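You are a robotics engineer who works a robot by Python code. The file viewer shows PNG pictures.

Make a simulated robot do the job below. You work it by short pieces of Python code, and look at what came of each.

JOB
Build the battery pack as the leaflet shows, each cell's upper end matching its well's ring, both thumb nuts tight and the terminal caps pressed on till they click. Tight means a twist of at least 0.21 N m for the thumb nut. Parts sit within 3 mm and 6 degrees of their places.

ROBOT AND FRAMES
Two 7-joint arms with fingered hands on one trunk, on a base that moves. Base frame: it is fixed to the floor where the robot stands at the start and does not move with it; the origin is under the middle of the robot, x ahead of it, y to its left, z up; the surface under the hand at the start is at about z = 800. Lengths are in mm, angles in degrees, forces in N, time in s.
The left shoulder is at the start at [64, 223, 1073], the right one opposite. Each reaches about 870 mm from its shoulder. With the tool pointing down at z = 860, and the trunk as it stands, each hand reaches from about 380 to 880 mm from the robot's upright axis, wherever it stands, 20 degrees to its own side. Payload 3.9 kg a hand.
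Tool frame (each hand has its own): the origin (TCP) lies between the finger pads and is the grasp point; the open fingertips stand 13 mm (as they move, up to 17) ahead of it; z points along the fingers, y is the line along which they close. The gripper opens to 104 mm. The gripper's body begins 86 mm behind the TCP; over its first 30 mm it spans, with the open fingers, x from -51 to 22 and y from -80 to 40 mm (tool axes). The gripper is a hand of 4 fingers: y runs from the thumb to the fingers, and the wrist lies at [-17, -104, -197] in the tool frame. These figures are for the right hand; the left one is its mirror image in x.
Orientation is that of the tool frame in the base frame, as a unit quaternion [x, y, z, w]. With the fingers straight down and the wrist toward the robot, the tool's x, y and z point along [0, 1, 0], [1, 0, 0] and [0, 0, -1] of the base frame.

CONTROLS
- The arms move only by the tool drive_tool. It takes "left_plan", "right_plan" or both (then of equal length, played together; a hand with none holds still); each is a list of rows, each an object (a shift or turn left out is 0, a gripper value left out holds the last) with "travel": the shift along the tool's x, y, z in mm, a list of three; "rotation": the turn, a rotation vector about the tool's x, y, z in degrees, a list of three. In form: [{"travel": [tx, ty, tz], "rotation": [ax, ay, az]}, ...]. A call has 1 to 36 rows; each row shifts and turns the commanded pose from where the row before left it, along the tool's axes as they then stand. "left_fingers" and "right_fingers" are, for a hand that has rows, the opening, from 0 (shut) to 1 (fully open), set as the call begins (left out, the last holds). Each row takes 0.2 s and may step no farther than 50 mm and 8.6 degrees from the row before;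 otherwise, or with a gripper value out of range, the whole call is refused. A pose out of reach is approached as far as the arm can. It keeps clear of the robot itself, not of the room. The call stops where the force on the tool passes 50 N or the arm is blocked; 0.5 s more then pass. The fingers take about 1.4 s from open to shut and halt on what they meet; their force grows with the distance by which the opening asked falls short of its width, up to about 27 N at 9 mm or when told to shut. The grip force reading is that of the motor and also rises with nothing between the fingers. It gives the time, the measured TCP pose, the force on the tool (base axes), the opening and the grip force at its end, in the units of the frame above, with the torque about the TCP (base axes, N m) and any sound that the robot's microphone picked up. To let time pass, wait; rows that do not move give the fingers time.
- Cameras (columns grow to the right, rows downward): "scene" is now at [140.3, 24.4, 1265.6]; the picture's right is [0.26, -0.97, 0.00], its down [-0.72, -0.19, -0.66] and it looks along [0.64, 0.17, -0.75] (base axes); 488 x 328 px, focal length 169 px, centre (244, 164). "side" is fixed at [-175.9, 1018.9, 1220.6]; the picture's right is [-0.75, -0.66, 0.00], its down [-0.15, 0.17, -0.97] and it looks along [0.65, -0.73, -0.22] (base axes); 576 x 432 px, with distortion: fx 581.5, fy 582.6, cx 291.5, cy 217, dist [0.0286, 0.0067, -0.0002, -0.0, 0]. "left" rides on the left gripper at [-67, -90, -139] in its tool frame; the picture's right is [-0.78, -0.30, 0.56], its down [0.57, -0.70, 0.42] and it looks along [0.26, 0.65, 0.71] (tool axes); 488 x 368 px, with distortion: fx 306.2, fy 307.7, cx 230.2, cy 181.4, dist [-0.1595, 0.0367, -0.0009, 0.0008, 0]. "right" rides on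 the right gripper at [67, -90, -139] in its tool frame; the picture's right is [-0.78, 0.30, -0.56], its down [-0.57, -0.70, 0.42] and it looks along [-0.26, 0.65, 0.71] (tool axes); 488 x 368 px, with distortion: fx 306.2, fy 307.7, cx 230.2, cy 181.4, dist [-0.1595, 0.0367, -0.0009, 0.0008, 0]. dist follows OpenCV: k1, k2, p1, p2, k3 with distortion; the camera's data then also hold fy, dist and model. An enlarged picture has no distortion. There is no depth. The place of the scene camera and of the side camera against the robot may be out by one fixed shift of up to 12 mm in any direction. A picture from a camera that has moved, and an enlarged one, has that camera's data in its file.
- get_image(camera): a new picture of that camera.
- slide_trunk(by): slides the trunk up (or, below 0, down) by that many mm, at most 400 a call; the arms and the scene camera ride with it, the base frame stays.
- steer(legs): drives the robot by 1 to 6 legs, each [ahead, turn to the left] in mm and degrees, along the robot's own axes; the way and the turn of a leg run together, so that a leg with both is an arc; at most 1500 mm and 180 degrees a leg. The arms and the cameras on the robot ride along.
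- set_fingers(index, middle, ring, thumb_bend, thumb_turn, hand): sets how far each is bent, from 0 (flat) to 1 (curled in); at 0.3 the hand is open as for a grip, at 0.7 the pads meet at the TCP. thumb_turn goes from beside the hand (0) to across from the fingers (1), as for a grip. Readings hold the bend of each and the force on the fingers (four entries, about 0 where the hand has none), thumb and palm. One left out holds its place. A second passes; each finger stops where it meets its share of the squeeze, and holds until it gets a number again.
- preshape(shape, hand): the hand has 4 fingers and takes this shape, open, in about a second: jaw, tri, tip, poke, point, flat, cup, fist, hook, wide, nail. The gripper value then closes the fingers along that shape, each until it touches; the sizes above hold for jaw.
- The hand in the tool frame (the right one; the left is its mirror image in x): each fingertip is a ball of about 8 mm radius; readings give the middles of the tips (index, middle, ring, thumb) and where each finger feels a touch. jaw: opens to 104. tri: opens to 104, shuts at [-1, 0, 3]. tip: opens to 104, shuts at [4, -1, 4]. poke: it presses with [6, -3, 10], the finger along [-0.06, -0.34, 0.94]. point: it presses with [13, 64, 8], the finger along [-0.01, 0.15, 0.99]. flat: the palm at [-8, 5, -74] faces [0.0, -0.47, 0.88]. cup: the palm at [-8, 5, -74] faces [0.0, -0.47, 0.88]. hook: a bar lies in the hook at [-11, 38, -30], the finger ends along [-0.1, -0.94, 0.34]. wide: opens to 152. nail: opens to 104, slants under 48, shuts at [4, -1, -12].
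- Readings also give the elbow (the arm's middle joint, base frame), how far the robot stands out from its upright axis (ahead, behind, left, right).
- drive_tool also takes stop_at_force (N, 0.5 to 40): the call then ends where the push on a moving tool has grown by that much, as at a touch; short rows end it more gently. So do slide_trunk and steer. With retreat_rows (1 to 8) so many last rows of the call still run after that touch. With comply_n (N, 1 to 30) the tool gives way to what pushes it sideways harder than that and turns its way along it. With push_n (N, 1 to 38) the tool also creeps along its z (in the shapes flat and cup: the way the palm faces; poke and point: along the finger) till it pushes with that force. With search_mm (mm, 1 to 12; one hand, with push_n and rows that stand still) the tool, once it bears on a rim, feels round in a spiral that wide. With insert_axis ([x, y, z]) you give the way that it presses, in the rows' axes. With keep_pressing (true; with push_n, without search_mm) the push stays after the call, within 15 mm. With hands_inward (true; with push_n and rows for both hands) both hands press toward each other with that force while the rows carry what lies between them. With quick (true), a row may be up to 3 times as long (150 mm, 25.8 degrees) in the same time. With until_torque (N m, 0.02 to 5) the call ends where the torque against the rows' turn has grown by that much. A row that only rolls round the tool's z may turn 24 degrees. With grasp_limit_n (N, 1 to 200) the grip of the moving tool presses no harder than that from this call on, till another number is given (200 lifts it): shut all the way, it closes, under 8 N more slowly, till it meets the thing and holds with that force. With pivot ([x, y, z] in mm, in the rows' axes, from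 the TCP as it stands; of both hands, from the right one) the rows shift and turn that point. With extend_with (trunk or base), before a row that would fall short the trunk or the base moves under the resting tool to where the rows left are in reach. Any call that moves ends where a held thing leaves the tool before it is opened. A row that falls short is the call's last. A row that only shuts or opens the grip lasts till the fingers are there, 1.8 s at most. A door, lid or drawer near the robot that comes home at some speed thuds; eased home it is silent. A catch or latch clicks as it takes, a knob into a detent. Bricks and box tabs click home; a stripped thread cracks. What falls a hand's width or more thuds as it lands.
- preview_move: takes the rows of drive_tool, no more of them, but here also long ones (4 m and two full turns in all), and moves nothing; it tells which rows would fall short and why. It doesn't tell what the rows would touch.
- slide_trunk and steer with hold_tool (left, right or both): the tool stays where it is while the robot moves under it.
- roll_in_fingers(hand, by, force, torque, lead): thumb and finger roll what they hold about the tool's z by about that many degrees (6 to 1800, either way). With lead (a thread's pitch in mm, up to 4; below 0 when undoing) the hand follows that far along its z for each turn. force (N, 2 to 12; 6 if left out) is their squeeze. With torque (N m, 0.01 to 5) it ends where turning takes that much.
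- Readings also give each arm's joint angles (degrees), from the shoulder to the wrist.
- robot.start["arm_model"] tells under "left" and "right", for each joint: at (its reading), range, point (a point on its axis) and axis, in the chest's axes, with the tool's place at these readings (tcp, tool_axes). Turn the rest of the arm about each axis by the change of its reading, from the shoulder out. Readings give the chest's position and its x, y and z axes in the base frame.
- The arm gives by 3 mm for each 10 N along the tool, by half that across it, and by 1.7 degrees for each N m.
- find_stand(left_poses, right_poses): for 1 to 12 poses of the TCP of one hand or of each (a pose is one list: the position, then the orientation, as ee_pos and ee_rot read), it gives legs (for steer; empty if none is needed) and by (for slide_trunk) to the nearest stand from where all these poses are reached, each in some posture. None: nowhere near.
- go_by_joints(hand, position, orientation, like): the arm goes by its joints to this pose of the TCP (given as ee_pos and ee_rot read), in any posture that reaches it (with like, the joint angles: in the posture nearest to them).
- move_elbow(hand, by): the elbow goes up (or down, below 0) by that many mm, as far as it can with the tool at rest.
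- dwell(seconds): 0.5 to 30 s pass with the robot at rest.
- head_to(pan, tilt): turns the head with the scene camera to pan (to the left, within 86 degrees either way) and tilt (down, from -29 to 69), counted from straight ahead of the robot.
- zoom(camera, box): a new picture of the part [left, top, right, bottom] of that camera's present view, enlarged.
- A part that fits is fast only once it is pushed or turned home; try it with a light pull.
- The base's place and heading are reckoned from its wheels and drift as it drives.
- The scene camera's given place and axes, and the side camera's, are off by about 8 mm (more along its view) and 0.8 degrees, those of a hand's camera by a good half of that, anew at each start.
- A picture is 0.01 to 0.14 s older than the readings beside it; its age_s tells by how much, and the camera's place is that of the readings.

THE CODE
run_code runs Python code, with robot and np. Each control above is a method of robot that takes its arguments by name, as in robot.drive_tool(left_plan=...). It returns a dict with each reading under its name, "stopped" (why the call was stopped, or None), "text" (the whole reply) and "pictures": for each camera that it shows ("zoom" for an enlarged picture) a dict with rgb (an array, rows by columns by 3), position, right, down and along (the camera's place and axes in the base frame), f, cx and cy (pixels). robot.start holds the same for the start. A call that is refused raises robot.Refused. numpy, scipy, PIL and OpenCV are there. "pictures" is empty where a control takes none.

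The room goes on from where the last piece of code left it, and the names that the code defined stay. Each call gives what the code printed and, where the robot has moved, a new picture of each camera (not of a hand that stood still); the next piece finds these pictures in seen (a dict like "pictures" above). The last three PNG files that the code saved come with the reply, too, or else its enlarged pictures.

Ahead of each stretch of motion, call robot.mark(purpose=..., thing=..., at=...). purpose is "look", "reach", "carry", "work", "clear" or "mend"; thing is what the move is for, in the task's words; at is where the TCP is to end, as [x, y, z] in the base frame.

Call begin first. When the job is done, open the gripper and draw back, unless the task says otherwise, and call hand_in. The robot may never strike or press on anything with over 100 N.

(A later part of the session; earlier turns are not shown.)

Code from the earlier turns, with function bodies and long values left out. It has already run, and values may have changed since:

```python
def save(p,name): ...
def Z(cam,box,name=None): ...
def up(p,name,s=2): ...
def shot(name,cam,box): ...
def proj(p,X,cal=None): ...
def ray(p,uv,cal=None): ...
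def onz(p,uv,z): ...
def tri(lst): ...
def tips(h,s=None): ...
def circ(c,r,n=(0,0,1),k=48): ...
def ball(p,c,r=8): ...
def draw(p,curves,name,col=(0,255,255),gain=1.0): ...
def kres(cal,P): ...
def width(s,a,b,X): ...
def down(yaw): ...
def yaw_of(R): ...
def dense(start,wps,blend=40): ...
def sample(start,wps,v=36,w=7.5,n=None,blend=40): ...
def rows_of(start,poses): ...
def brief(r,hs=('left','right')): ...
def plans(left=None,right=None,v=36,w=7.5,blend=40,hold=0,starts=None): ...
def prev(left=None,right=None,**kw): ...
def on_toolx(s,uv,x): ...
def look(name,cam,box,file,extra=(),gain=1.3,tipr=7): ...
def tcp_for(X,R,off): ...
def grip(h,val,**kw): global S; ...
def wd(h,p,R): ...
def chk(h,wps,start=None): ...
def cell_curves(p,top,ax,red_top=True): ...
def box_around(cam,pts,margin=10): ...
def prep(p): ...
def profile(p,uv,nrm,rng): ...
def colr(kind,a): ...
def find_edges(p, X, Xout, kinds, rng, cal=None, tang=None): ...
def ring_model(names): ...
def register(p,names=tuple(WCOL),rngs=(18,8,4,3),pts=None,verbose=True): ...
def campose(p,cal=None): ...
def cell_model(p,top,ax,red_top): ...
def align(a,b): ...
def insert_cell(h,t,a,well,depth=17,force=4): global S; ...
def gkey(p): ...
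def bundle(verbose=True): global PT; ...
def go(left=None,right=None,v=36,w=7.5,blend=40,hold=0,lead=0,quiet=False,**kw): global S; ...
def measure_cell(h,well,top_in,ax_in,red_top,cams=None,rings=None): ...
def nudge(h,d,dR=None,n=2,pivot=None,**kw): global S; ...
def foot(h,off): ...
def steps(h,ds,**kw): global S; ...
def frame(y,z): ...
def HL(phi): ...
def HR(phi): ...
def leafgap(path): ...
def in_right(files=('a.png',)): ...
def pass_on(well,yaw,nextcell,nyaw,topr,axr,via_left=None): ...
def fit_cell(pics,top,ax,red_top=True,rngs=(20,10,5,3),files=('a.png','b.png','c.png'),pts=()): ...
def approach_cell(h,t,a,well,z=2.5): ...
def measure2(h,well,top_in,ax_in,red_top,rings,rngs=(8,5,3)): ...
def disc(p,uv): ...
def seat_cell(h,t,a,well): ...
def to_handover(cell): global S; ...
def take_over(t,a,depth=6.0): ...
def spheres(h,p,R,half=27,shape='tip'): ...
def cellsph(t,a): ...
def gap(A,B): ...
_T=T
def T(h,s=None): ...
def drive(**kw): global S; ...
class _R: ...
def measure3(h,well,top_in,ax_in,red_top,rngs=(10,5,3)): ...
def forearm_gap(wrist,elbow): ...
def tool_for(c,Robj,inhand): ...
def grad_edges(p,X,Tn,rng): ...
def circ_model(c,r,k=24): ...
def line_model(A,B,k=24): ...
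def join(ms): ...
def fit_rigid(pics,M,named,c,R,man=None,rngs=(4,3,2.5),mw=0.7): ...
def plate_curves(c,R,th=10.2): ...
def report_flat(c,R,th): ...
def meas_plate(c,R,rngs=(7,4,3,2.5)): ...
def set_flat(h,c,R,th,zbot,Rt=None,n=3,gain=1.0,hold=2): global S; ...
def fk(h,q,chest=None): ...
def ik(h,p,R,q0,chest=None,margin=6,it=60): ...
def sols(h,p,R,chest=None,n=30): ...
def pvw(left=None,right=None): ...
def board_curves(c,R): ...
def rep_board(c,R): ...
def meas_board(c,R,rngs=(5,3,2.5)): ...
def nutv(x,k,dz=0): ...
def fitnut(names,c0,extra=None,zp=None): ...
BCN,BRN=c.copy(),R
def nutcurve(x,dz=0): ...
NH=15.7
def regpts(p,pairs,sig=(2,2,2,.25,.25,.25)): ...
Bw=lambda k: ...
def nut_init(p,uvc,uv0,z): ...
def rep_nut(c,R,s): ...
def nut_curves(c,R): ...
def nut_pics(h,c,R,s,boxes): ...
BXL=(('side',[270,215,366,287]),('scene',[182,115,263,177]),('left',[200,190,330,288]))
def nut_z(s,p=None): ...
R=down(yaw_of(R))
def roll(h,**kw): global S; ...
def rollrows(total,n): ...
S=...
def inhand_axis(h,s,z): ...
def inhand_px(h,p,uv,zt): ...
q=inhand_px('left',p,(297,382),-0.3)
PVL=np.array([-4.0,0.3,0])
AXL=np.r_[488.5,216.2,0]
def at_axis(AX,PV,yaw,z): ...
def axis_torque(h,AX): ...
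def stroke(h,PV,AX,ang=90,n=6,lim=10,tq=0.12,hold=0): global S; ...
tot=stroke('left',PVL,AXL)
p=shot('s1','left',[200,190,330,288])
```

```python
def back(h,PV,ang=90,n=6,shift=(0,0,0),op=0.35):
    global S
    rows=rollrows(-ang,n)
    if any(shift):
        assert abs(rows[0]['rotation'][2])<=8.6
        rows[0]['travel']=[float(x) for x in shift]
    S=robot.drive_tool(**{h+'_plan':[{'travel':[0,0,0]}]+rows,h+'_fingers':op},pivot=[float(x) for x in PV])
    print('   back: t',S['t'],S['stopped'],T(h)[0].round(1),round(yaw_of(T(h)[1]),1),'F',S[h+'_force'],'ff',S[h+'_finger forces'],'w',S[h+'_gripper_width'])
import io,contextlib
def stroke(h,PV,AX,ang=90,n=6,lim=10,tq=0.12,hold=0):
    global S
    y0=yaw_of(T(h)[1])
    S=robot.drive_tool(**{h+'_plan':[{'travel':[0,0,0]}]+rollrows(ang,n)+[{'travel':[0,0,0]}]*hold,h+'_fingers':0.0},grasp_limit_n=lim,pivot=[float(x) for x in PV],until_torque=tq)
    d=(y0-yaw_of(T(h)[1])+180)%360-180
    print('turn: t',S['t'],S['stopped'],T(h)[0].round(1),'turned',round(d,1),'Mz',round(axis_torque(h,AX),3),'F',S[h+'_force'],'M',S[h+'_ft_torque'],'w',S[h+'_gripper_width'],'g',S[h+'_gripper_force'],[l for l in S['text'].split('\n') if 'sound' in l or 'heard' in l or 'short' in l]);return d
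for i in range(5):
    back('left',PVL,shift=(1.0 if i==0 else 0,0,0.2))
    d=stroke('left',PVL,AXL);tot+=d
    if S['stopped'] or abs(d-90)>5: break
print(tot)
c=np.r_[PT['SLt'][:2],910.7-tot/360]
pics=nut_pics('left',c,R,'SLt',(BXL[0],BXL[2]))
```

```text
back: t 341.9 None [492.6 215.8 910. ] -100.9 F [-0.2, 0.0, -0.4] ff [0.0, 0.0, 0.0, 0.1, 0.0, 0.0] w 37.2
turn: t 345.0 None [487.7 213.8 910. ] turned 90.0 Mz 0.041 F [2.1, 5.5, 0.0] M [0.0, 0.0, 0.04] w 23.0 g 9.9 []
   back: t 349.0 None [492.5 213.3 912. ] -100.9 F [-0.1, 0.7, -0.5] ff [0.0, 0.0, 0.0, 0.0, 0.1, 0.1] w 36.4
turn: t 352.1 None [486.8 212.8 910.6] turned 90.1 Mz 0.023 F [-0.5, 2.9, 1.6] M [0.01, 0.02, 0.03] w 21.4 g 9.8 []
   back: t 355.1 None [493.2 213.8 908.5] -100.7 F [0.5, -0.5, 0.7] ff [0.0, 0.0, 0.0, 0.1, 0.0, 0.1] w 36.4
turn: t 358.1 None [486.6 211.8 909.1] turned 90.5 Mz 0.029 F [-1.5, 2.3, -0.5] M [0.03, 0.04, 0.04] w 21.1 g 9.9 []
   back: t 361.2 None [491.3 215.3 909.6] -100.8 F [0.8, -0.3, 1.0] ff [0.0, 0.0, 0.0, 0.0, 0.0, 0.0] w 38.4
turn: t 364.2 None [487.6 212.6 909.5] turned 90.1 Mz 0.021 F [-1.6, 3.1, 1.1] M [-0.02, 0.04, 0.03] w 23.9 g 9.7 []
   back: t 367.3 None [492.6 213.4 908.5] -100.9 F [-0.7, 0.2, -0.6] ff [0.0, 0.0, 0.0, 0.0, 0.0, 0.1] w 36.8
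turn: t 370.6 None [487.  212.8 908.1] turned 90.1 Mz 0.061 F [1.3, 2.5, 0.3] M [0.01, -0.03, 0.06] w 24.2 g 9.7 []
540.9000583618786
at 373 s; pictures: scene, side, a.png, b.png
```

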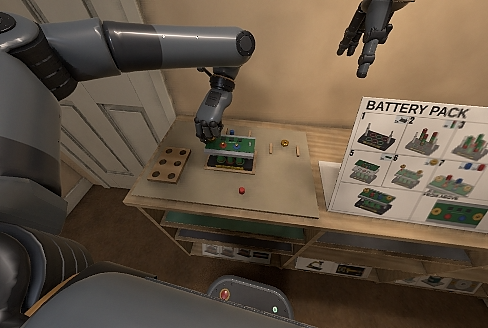

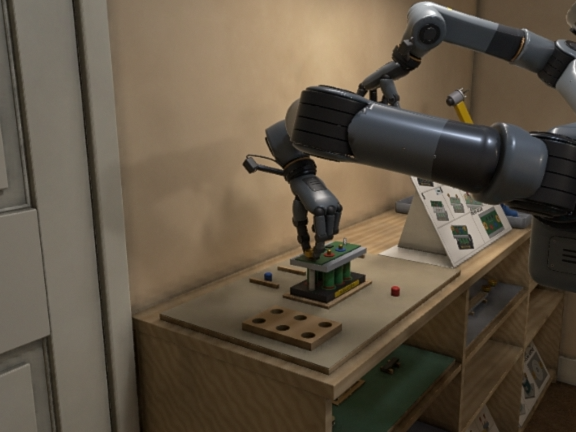

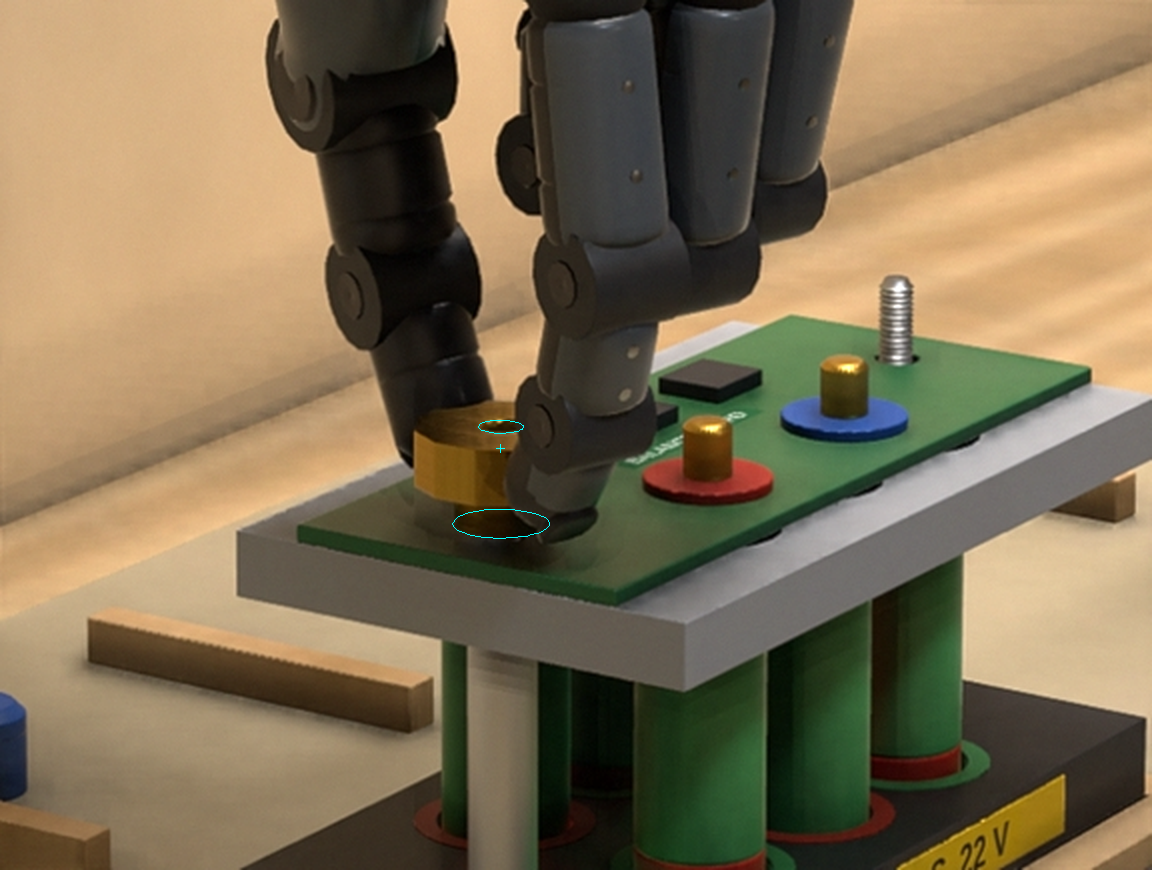

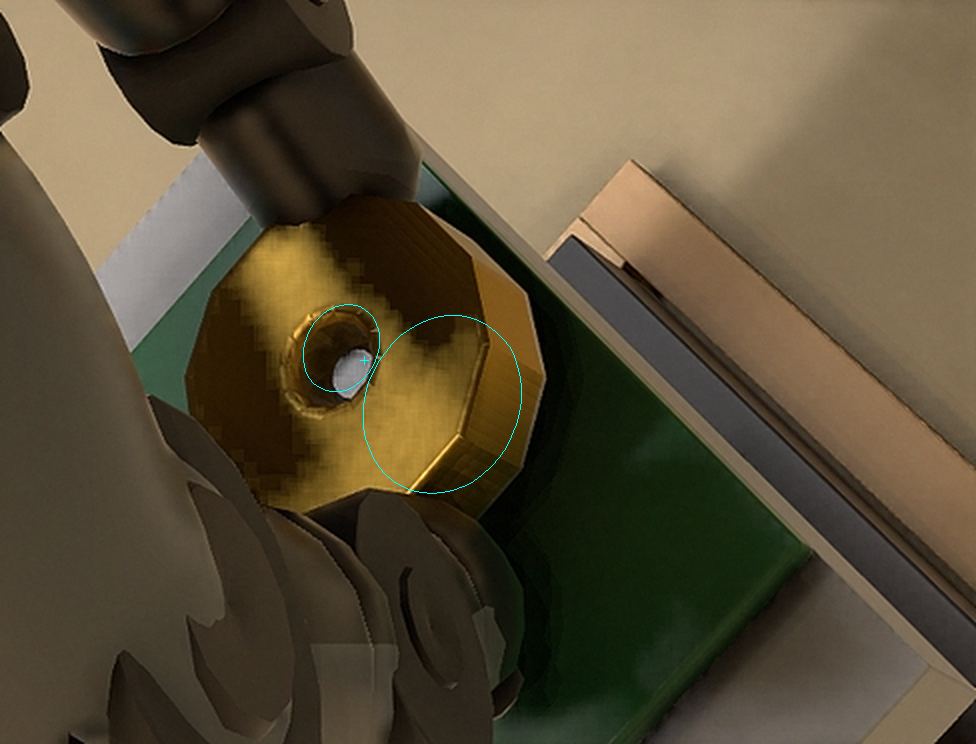

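```python
for i in range(8):
    back('left',PVL,shift=(0,0,0.15 if i<4 else 0))
    d=stroke('left',PVL,AXL,tq=0.12);tot+=d
    if S['stopped'] or abs(d-90)>5 or axis_torque('left',AXL)>0.1: break
print(tot);print(S['text'])
c=np.r_[PT['SLt'][:2],891.85+NH]
pics=nut_pics('left',c,R,'SLt',(BXL[0],BXL[2]))
```

```text
back: t 378.0 None [492.1 213.4 909.8] -100.9 F [1.1, 0.0, -0.9] ff [0.1, 0.0, 0.1, 0.0, 0.0, 0.0] w 36.9
turn: t 381.3 None [487.3 211.6 908.6] turned 90.1 Mz 0.017 F [-0.3, 1.7, 1.3] M [-0.02, 0.03, 0.02] w 22.2 g 10.5 []
   back: t 384.4 None [493.5 215.5 909.5] -100.8 F [-0.5, 0.5, -0.2] ff [0.1, 0.0, 0.1, 0.1, 0.1, 0.0] w 35.3
turn: t 387.5 None [487.3 211.9 908.3] turned 90.2 Mz 0.05 F [-1.4, 3.4, 0.0] M [0.02, 0.02, 0.06] w 21.3 g 9.9 []
   back: t 390.6 None [491.5 214.  909. ] -100.6 F [0.2, 0.0, -0.4] ff [0.0, 0.1, 0.0, 0.1, 0.0, 0.1] w 35.3
turn: t 393.4 None [486.8 212.5 910.4] turned 90.5 Mz 0.019 F [-1.5, 3.0, -0.7] M [0.0, 0.02, 0.03] w 20.5 g 10.0 []
   back: t 396.5 None [493.2 214.5 908.7] -100.8 F [-0.5, -0.8, -0.1] ff [0.0, 0.1, 0.0, 0.0, 0.1, 0.0] w 37.7
turn: t 399.5 None [488.2 212.1 907.7] turned 89.9 Mz 0.031 F [0.6, 3.2, 0.3] M [0.02, -0.04, 0.03] w 24.3 g 10.2 []
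   back: t 402.6 None [493.6 214.7 909.4] -100.8 F [-0.4, 0.2, 0.1] ff [0.0, 0.0, 0.1, 0.1, 0.0, 0.0] w 37.2
turn: t 405.7 None [488.4 210.3 909.1] turned 90.1 Mz 0.039 F [1.5, 0.7, 1.1] M [0.0, 0.01, 0.03] w 21.9 g 9.4 []
   back: t 408.8 None [493.7 213.6 908.8] -100.8 F [0.1, 0.6, 0.3] ff [0.0, 0.0, 0.1, 0.1, 0.0, 0.1] w 35.4
turn: t 411.7 None [487.5 212.3 909.8] turned 90.2 Mz 0.011 F [0.7, 1.8, -0.3] M [0.01, -0.01, 0.01] w 20.6 g 9.9 []
   back: t 414.8 None [493.2 215.1 907.5] -100.8 F [-0.4, 0.8, 0.3] ff [0.0, 0.0, 0.0, 0.0, 0.0, 0.1] w 35.7
turn: t 417.8 None [487.  212.  907.9] turned 89.9 Mz 0.037 F [0.0, 2.2, -0.1] M [-0.03, -0.01, 0.04] w 21.7 g 10.3 []
   back: t 420.9 None [492.8 214.9 909.4] -101.0 F [0.3, -0.9, -0.3] ff [0.1, 0.0, 0.0, 0.1, 0.1, 0.0] w 35.7
turn: t 424.2 stopped in row 7 (left hand): the torque grew by the amount asked; the commanded pose is now the measured one [486.  207.4 909.7] turned 86.8 Mz 0.068 F [-0.9, -2.5, 0.3] M [-0.04, 0.04, 0.07] w 21.6 g 10.5 []
1258.5833242456802
t: 424.2
left_ee_pos: [486.0, 207.4, 909.7]
left_ee_rot: [-0.657, 0.754, -0.003, -0.002]
left_force: [-0.9, -2.5, 0.3]
left_ft_torque: [-0.04, 0.04, 0.07]
left_gripper_width: 21.6
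left_gripper_force: 10.5
left_shape: tip
left_bend: [0.63, 1.0, 1.0, 0.61, 1.0]
left_finger forces: [9.3, 0.1, 0.0, 0.0, 8.5, 0.0]
left_fingertips: [[-8.1, 17.3, 4.0], [10.4, -2.5, -57.0], [28.8, -3.9, -63.2], [-0.8, -19.5, 3.3]]
left_touch: [[-9.2, 11.8, 3.4], -, -, [-1.6, -14.2, 2.4]]
left_joint angles: [92.4, 63.2, -83.2, 97.1, 130.1, -110.7, -132.5]
left_elbow: [313.7, 393.1, 1158.2]
right_ee_pos: [561.7, -100.8, 1122.7]
right_ee_rot: [0.675, 0.738, 0.001, 0.001]
right_force: [-0.1, 0.4, 0.1]
right_ft_torque: [0.01, -0.01, -0.03]
right_gripper_width: 96.3
right_gripper_force: 0.0
right_shape: tri
right_bend: [0.31, 0.3, 0.95, 0.35, 0.98]
right_finger forces: [0.0, 0.0, 0.0, 0.0, 0.1, 0.0]
right_fingertips: [[11.9, 57.4, 3.9], [-11.0, 60.0, 3.8], [-30.1, -7.1, -53.9], [0.3, -60.6, 1.3]]
right_joint angles: [114.0, 71.1, -80.3, 92.7, -85.4, 77.9, -136.8]
right_elbow: [266.9, -397.0, 1243.2]
left joints allow a turn about the tool's z of: [50.0, -170.0]
trunk travel left (down, up): [-523.0, 417.0]
robot x, y, heading: [-1.1, 1.7, 0.1]
stands out: [645.0, 235.0, 467.0, 470.0]
chest position: [0.4, -0.5, 1069.4]
chest axes: [[1.0, -0.0003, 0.0], [0.0003, 1.0, 0.0001], [0.0, -0.0001, 1.0]]
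head pan, tilt: [13.9, 49.9]
stopped in row 7 (left hand): the torque grew by the amount asked; the commanded pose is now the measured one
at 427 s; pictures: scene, left, side, a.png, b.png
```

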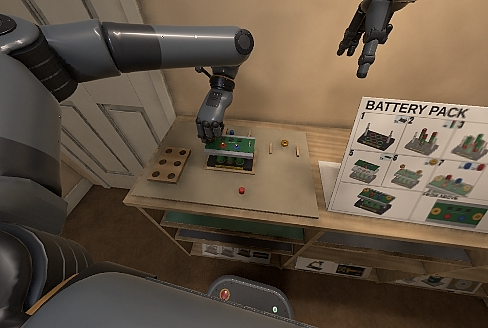

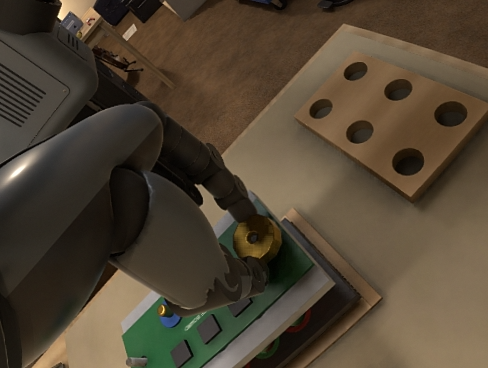

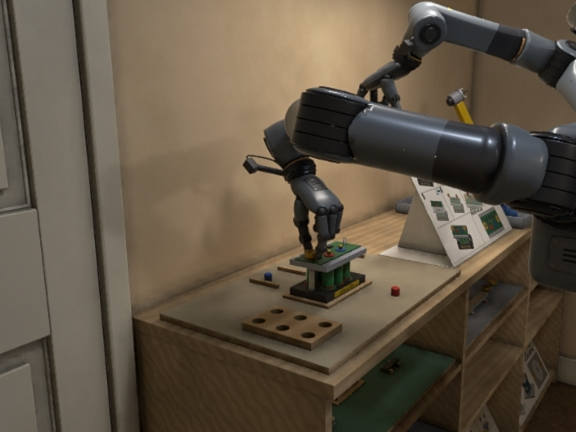

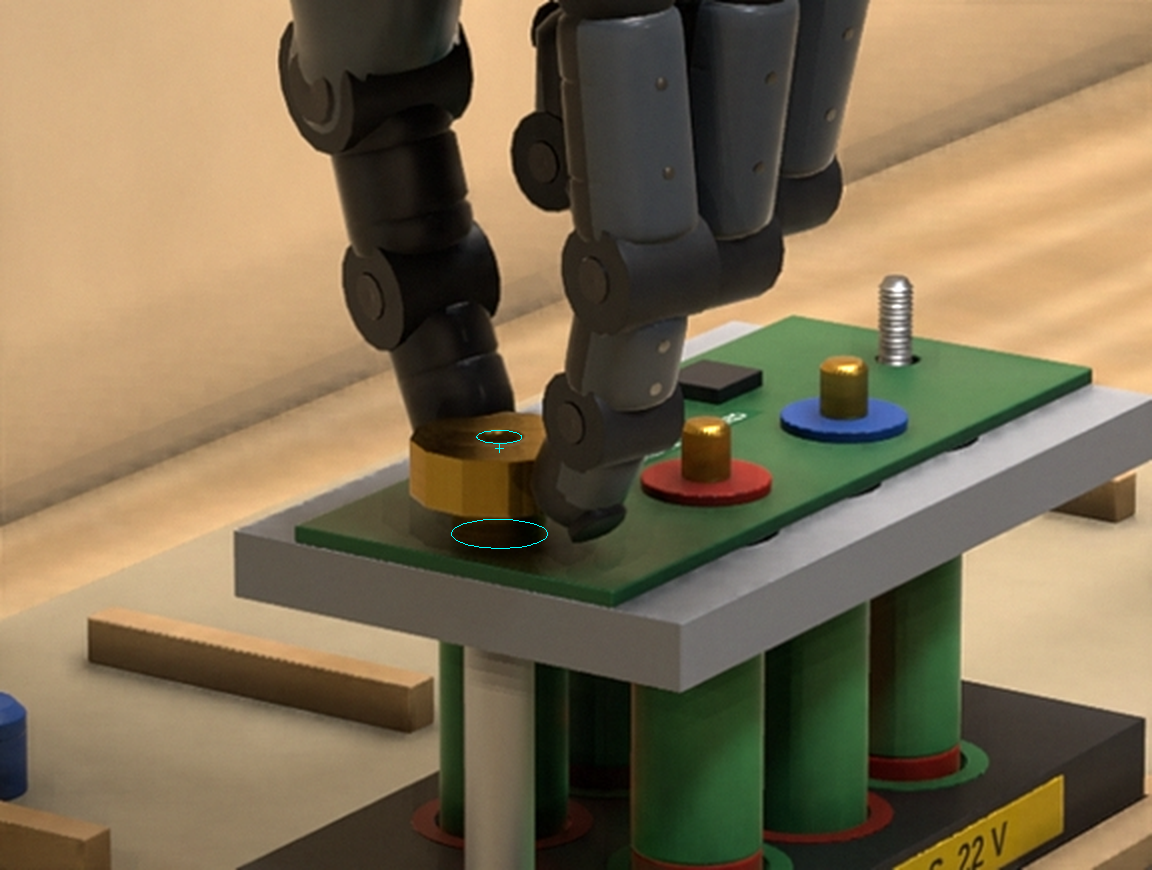

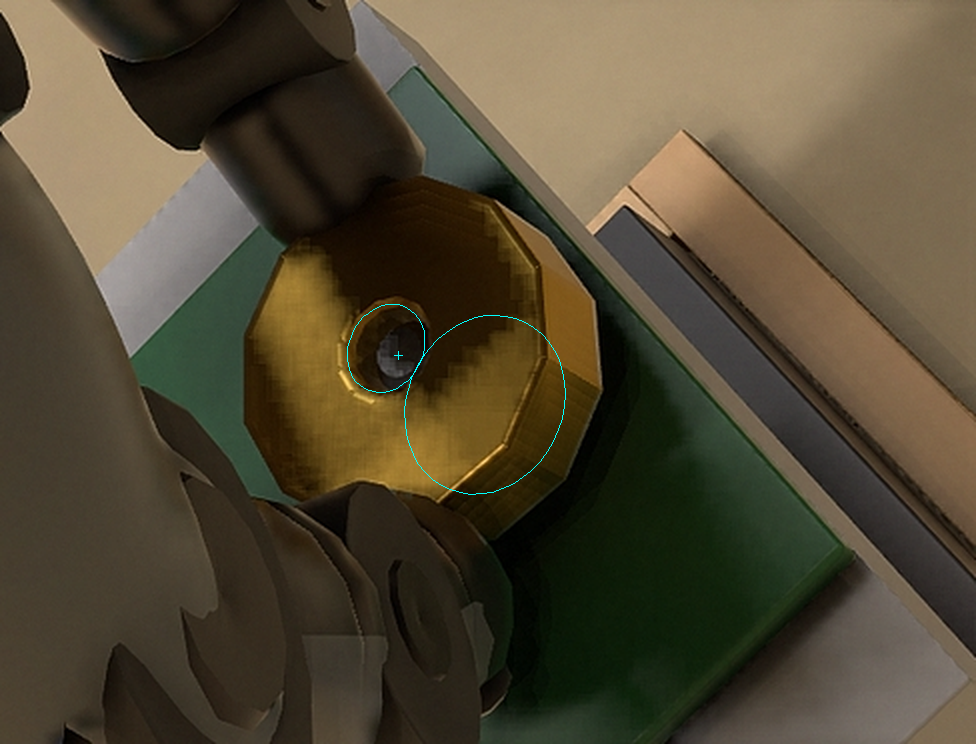

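```python
pl_=pics[1]
def flats_az(p,uvc,uvs,z):
    c0=onz(p,uvc,z);a=[np.arctan2(*(onz(p,uv,z)-c0)[[1,0]]) for uv in uvs];m=np.exp(12j*np.array(a)).mean();return (np.degrees(np.angle(m))/12+15)%30,abs(m)
fa,qual=flats_az(pl_,(386,350),[(492,200),(540,266),(545,357),(506,447),(246,335),(246,420),(283,252)],907.5);print(fa,qual)
y_start=fa+11.5-30*round((fa+11.5+125)/30);print('start yaw',y_start)
AXL=np.r_[488.4,216.3,0];PVL=np.array([-4.3,0.0,0])
y0=yaw_of(T('left')[1])-360
p0=T('left')[0]
wp=[at_axis(AXL,PVL,y,z)+(2,) for y,z in ((y0+20,908.4),((y0+20+y_start)/2,908.0),(y_start,907.8))]
go(left=wp,w=8.2,lead=1,hold=1,left_fingers=0.38)
p=shot('s0','left',[200,190,330,288]);draw(p,[],'a.png',gain=1.5)
```

```text
0.7284831140744483 0.9517160751062567
start yaw -137.77151688592556
t 431.8 stopped None
left [492.5 215.3 907.2] yaw -137.9 z [-0.002, 0.001, -1.0] F [0.0, -0.1, 0.7] M [-0.02, 0.0, 0.0] w 39.0 g 0.0
   tips [-8.8, 26.4, 4.0] [-0.1, -29.1, 3.2] ff [0.0, 0.0, 0.0, 0.0, 0.0, 0.0] q [91.9, 74.1, -85.5, 96.9, 141.5, -90.5, -99.2]
  >> left joints allow a turn about the tool's z of: [100.0, -120.0]
   err left [ 1.21  2.18 -0.6 ] [ 0.05  0.1  -0.13]
at 433 s; pictures: scene, left, side, a.png
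```

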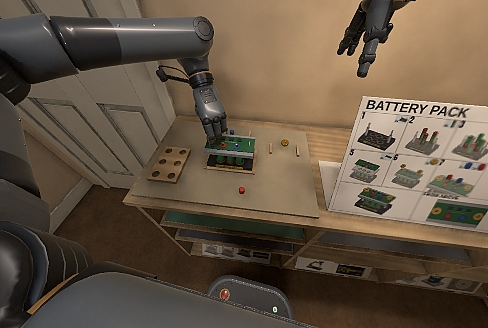

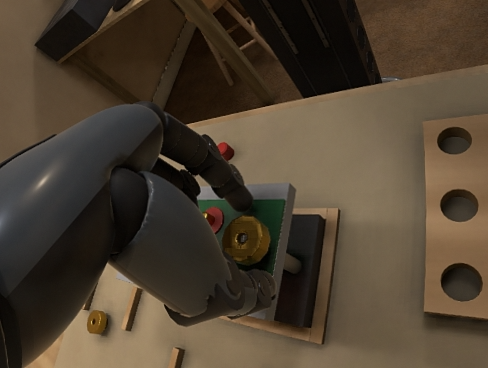

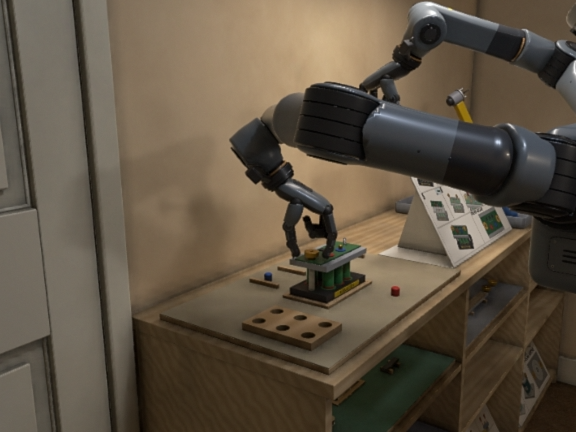

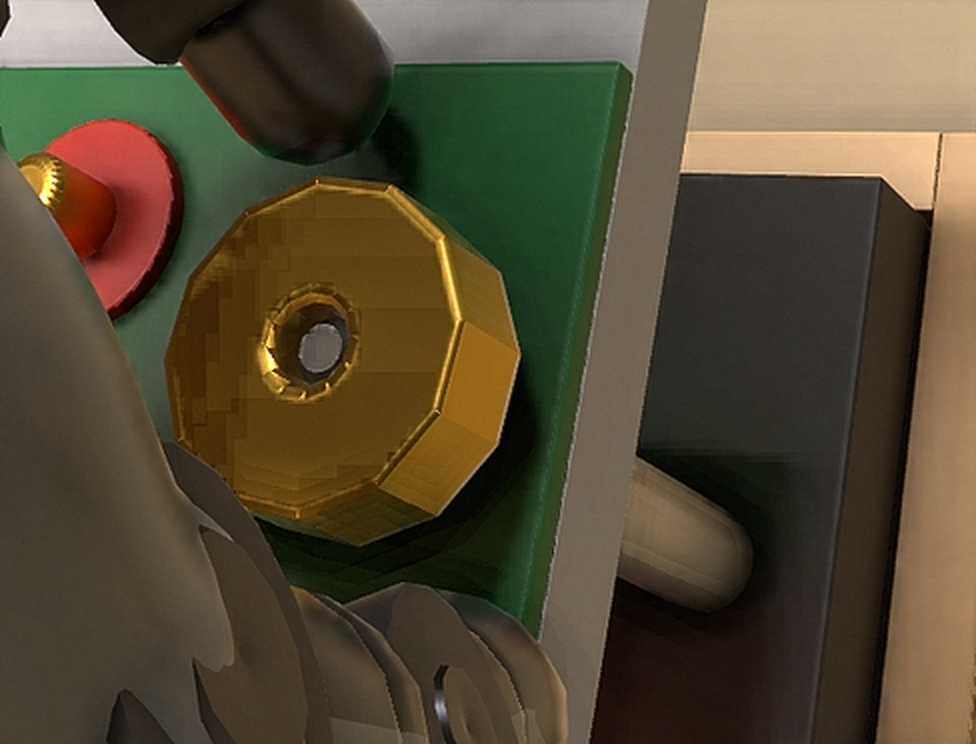

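```python
def tighten(h,PV,AX,step=3,n=16,tq=0.25,lim=22,close=True,hold=0):
    global S
    y0=yaw_of(T(h)[1]);kw={h+'_plan':([{'travel':[0,0,0]}] if close else [])+[{'rotation':[0,0,step]}]*n+[{'travel':[0,0,0]}]*hold}
    if close: kw[h+'_fingers']=0.0;kw['grasp_limit_n']=lim
    if tq: kw['until_torque']=tq
    S=robot.drive_tool(pivot=[float(x) for x in PV],**kw)
    d=(y0-yaw_of(T(h)[1])+180)%360-180
    print('turned',round(d,1),'Mz',round(axis_torque(h,AX),3));brief(S,[h]);print(S[h+'_fingertips'])
tighten('left',PVL,AXL)
ms=[]
for i in range(4):
    r=robot.get_image(camera='scene');ms.append(r.get('left_ft_torque'))
print(ms)
p=shot('s1','left',[200,190,330,288]);draw(p,[],'a.png',gain=1.5)
```

```text
turned 47.9 Mz 0.008
t 440.7 stopped None
left [493.1 216.  910.1] yaw 174.2 z [0.006, 0.005, -1.0] F [6.9, 9.7, 7.3] M [-0.02, 0.03, -0.04] w 4.2 g 5.8
   tips [-5.6, -6.8, -1.6] [3.4, -5.2, -1.5] ff [18.5, 0.0, 0.0, 0.0, 0.0, 0.0] q [92.4, 63.4, -83.6, 95.8, 129.8, -110.8, -131.9]
  >> left_touch: [[-2.6, -0.9, -2.7], -, -, -]
  >> left joints allow a turn about the tool's z of: [50.0, -170.0]
[[-5.6, -6.8, -1.6], [11.0, -1.9, -58.1], [30.1, -4.5, -64.1], [3.4, -5.2, -1.5]]
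[None, None, None, None]
at 444 s; pictures: scene, left, side, a.png
```

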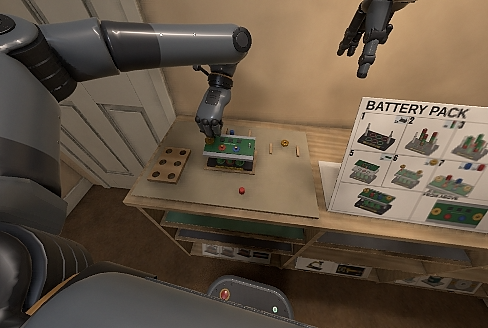

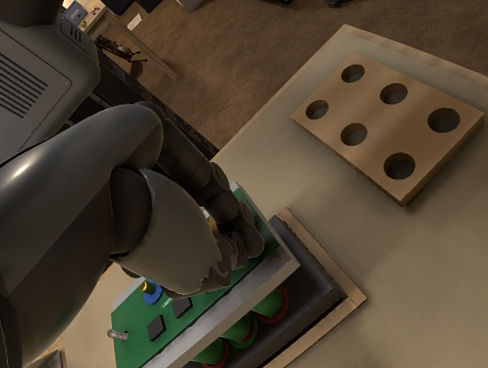

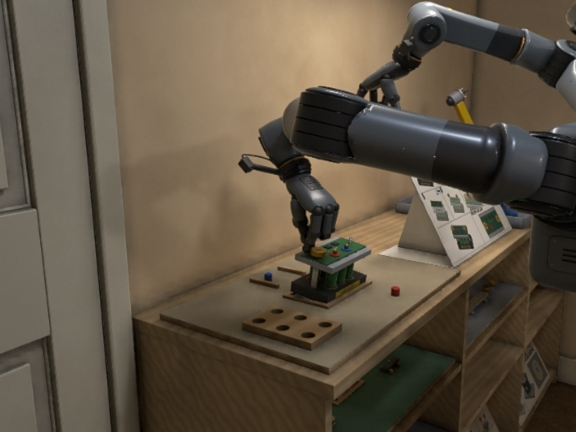

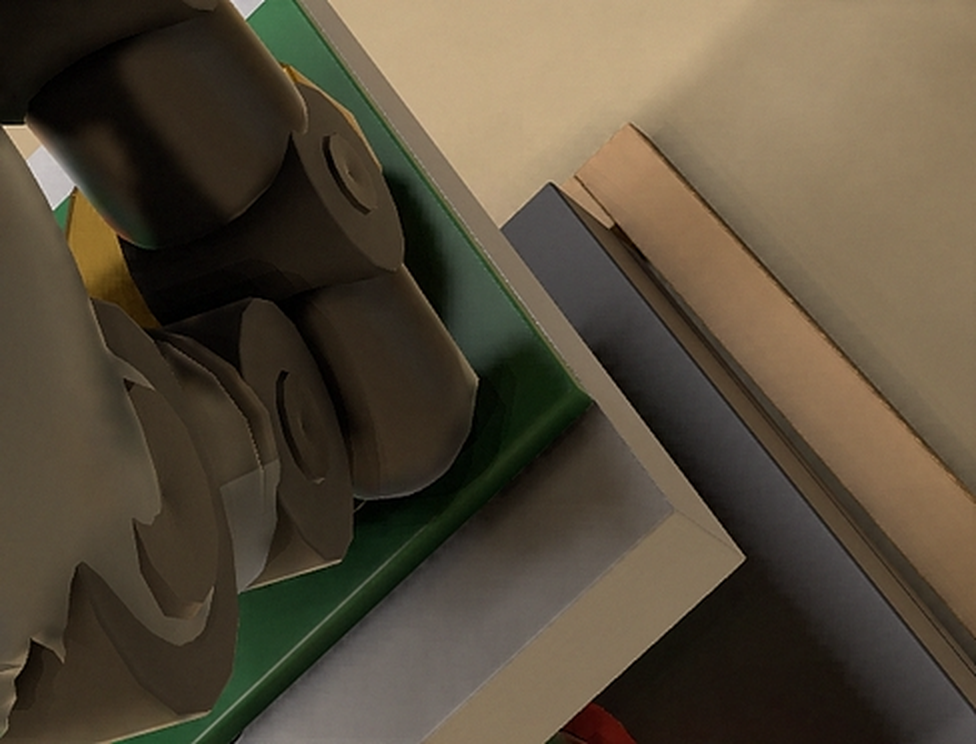

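```python
p=shot('m_side','side',[270,210,390,310]);draw(p,board_curves(BCN,BRN)[:1]+[np.array([PT[k] for k in ('Hfl','Hfr','Hnr','Hnl','Hfl')])]+[ball(p,t,8) for t in tips('left')[[0,3]]],'a.png',gain=1.6)
p2=shot('m_scene','scene',[185,112,275,180]);draw(p2,board_curves(BCN,BRN)[:1]+[np.array([PT[k] for k in ('Hfl','Hfr','Hnr','Hnl','Hfl')])]+[ball(p2,t,8) for t in tips('left')[[0,3]]],'b.png',gain=1.6)
p3=shot('m_left','left',[90,150,380,368]);draw(p3,board_curves(BCN,BRN)[:1],'c.png',gain=1.8)
print(tips('left'))
```

```text
[[500.42 220.87 911.77]
 [493.53 204.55 968.14]
 [494.13 185.26 974.04]
 [497.92 212.08 911.61]]
at 448 s; pictures: a.png, b.png, c.png
```

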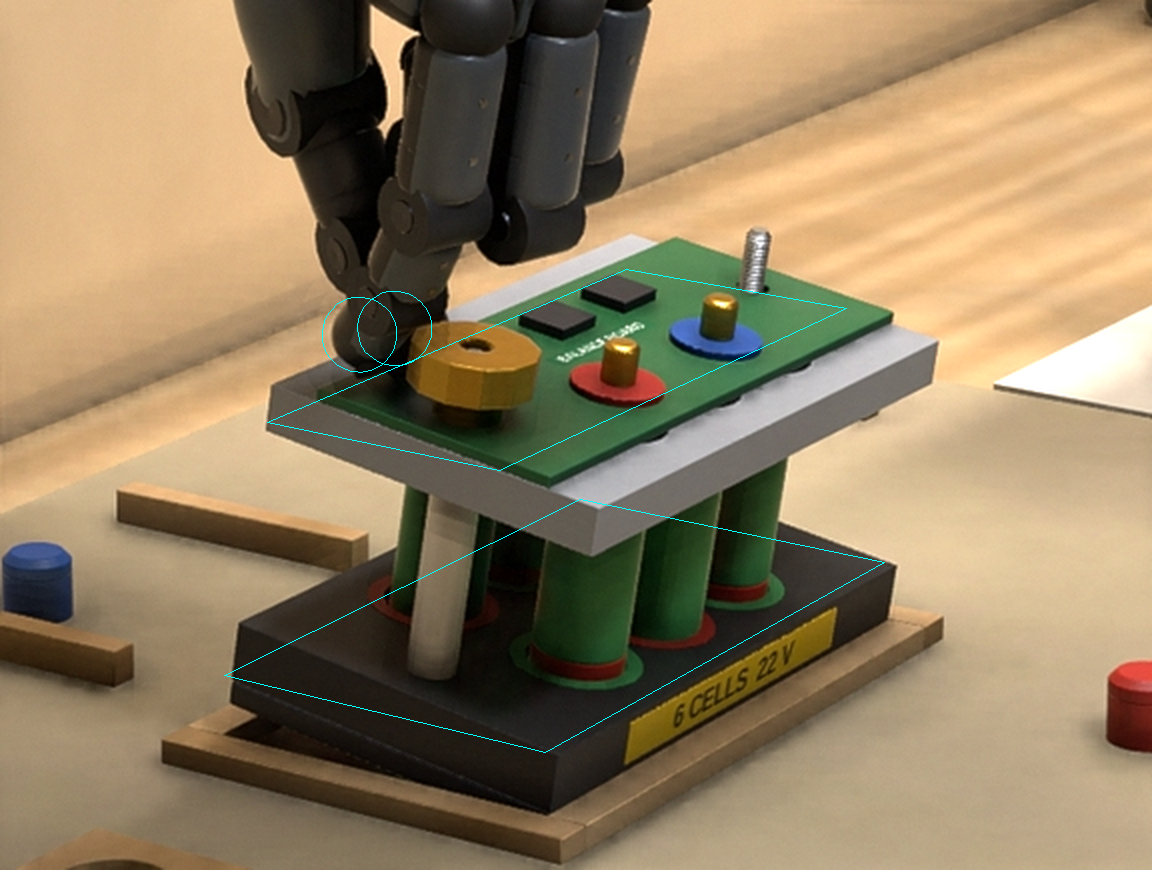

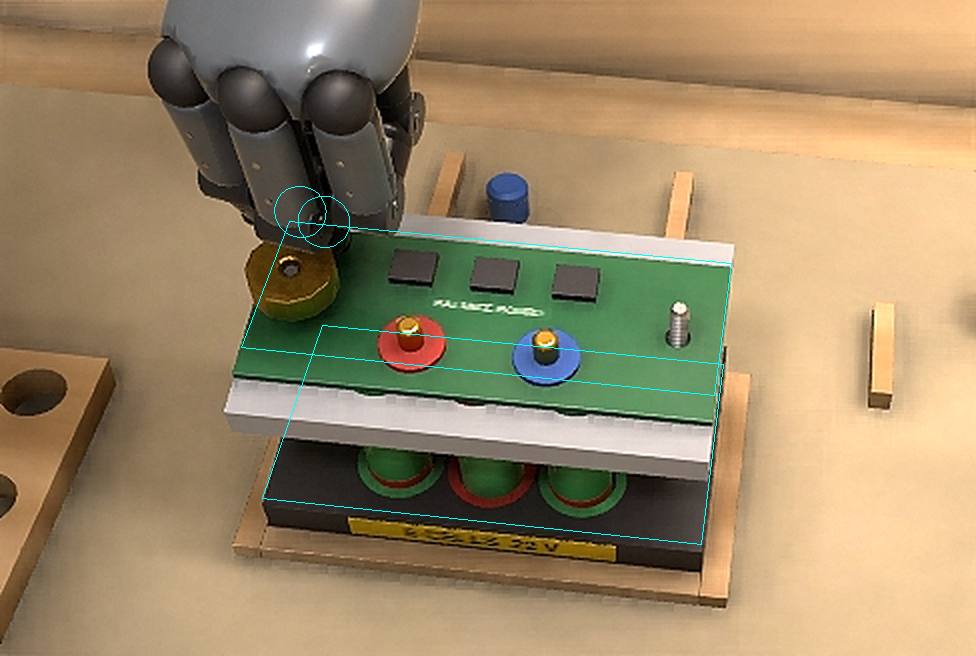

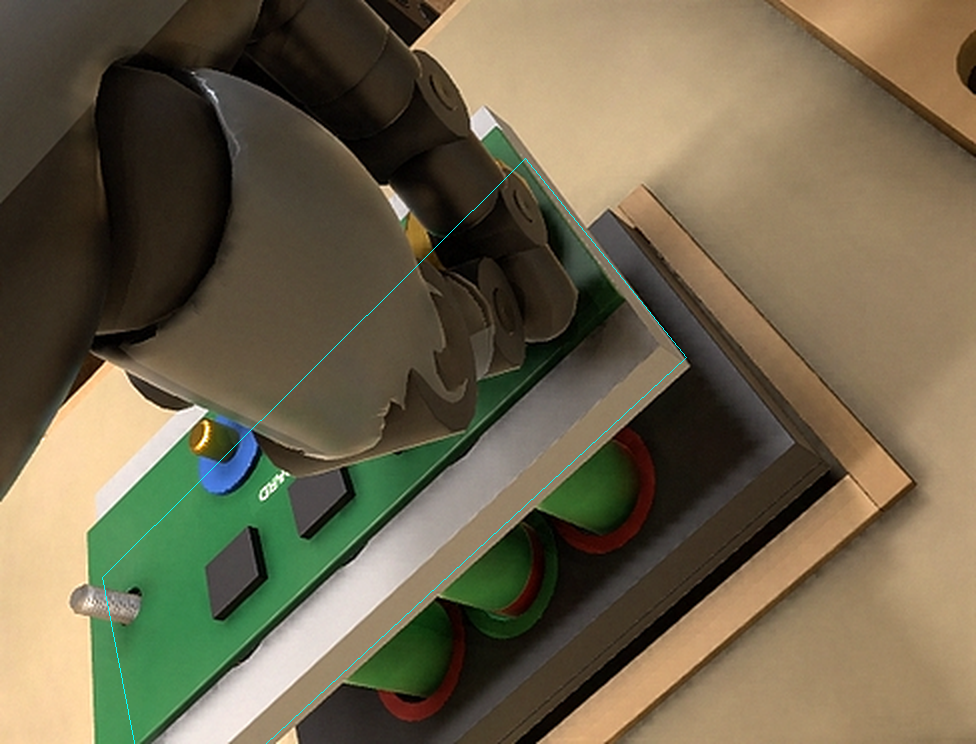

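```python
robot.mark(purpose='mend',thing='battery pack',at=[515.,222.,922.])
steps('left',[[0.9,0.9,0.2]]*5+[[1.4,0.2,0.25]]*8)
print(S['left_fingertips'])
def packpics():
    hb=np.array([PT[k] for k in ('Hfl','Hfr','Hnr','Hnl','Hfl')])
    p=shot('m_side','side',[270,210,390,310]);draw(p,board_curves(BCN,BRN)[:1]+[hb],'a.png',gain=1.6)
    p2=shot('m_scene','scene',[185,112,275,180]);draw(p2,board_curves(BCN,BRN)[:1]+[hb],'b.png',gain=1.6)
packpics()
```

```text
t 449.7 stopped stopped in row 3 (left hand): the held thing left the tool; the commanded pose is now the measured one
left [494.  215.  910.5] yaw 174.2 z [0.014, 0.002, -1.0] F [4.3, -0.1, 1.4] M [-0.02, -0.02, 0.0] w 0.9 g 22.1
   tips [-6.0, -10.3, -3.1] [4.4, 1.4, -1.5] ff [0.1, 0.0, 0.0, 0.1, 0.0, 0.1] q [92.5, 63.4, -83.3, 95.7, 129.8, -110.7, -131.9]
  >> left joints allow a turn about the tool's z of: [50.0, -170.0]
  >> stopped in row 3 (left hand): the held thing left the tool; the commanded pose is now the measured one
[[-6.0, -10.3, -3.1], [11.0, -1.9, -58.1], [30.7, -3.9, -64.9], [4.4, 1.4, -1.5]]
at 452 s; pictures: scene, side, a.png, b.png
```

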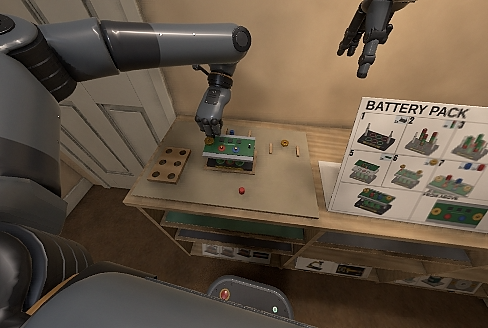

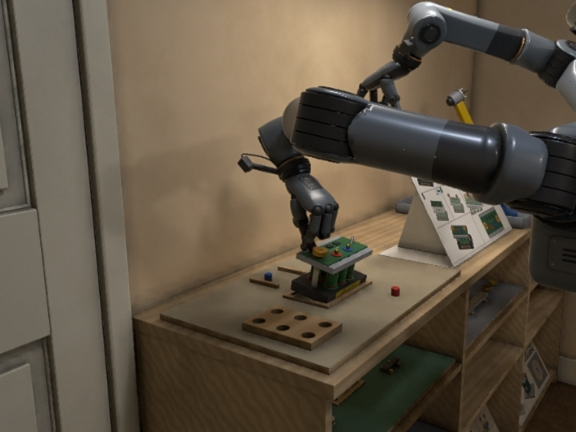

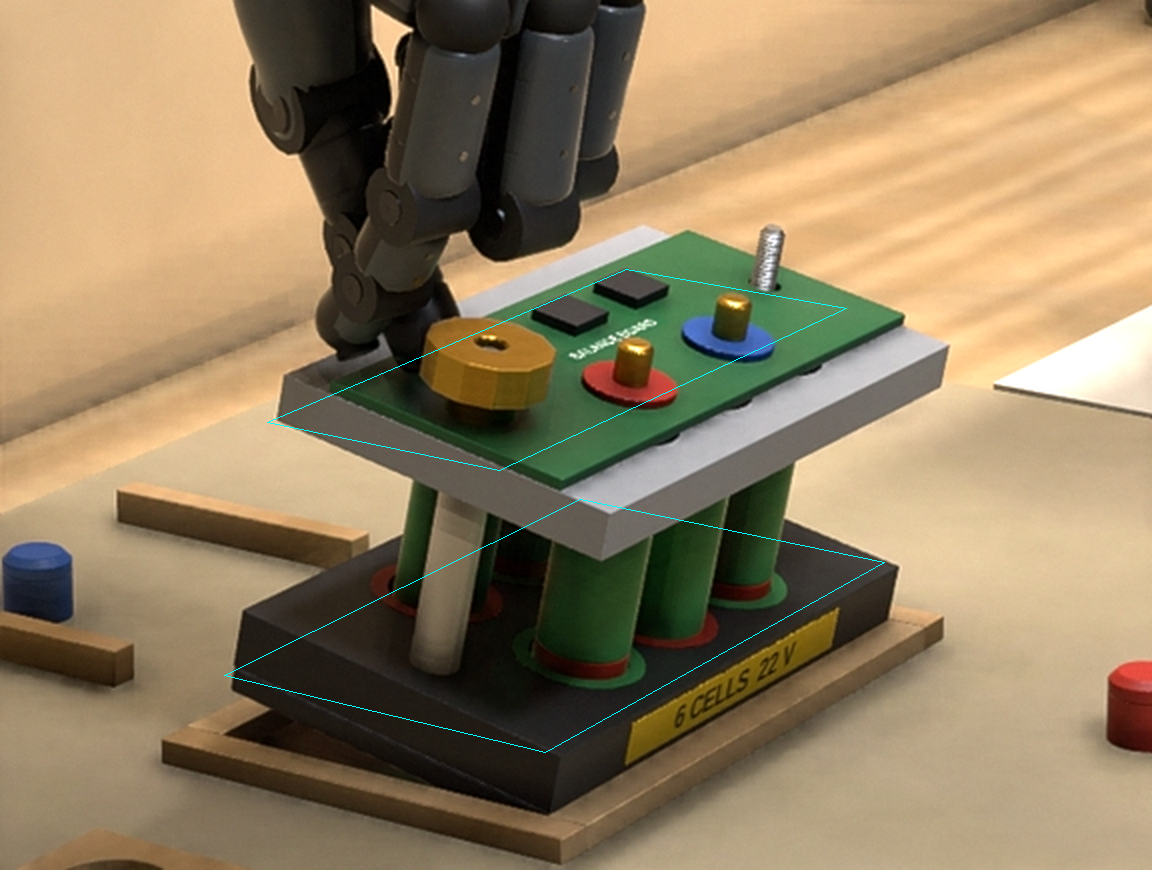

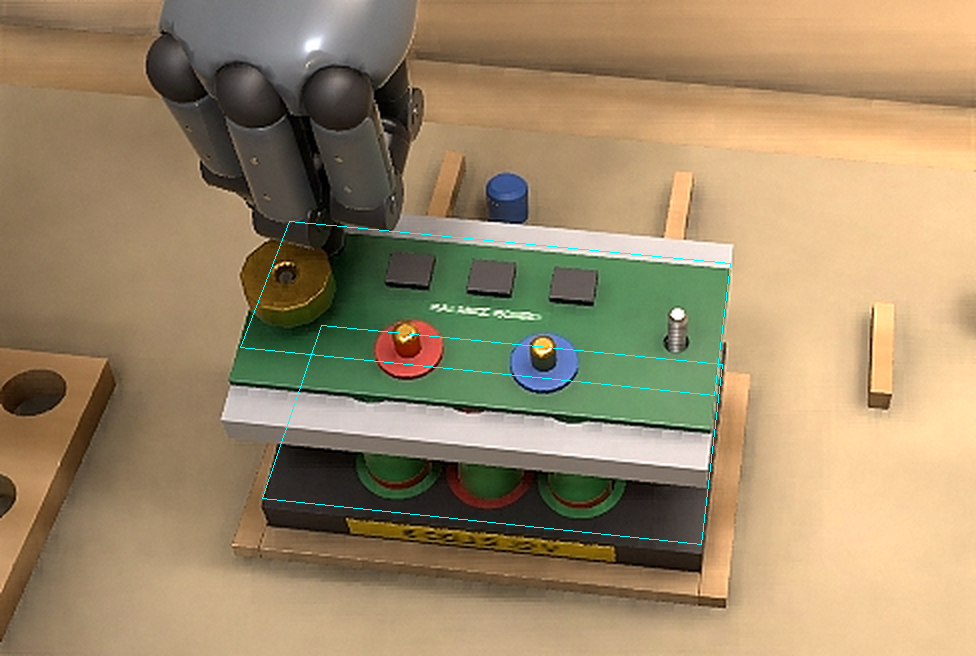

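```python
steps('left',[[1.5,0.15,0.1]]*15)
print(S['left_fingertips'])
packpics()
```

```text
t 457.4 stopped None
left [514.7 217.9 911.5] yaw 174.2 z [0.007, 0.001, -1.0] F [0.8, 0.9, 0.1] M [0.01, 0.01, 0.0] w 0.0 g 12.2
   tips [-6.4, -7.0, 0.6] [4.2, 1.3, 0.5] ff [0.1, 0.1, 0.0, 0.0, 0.0, 0.0] q [94.4, 59.8, -86.4, 88.9, 129.6, -111.5, -135.7]
  >> left joints allow a turn about the tool's z of: [40.0, -290.0]
[[-6.4, -7.0, 0.6], [10.4, -2.9, -53.3], [30.7, -5.5, -60.0], [4.2, 1.3, 0.5]]
at 460 s; pictures: scene, left, side, a.png, b.png
```

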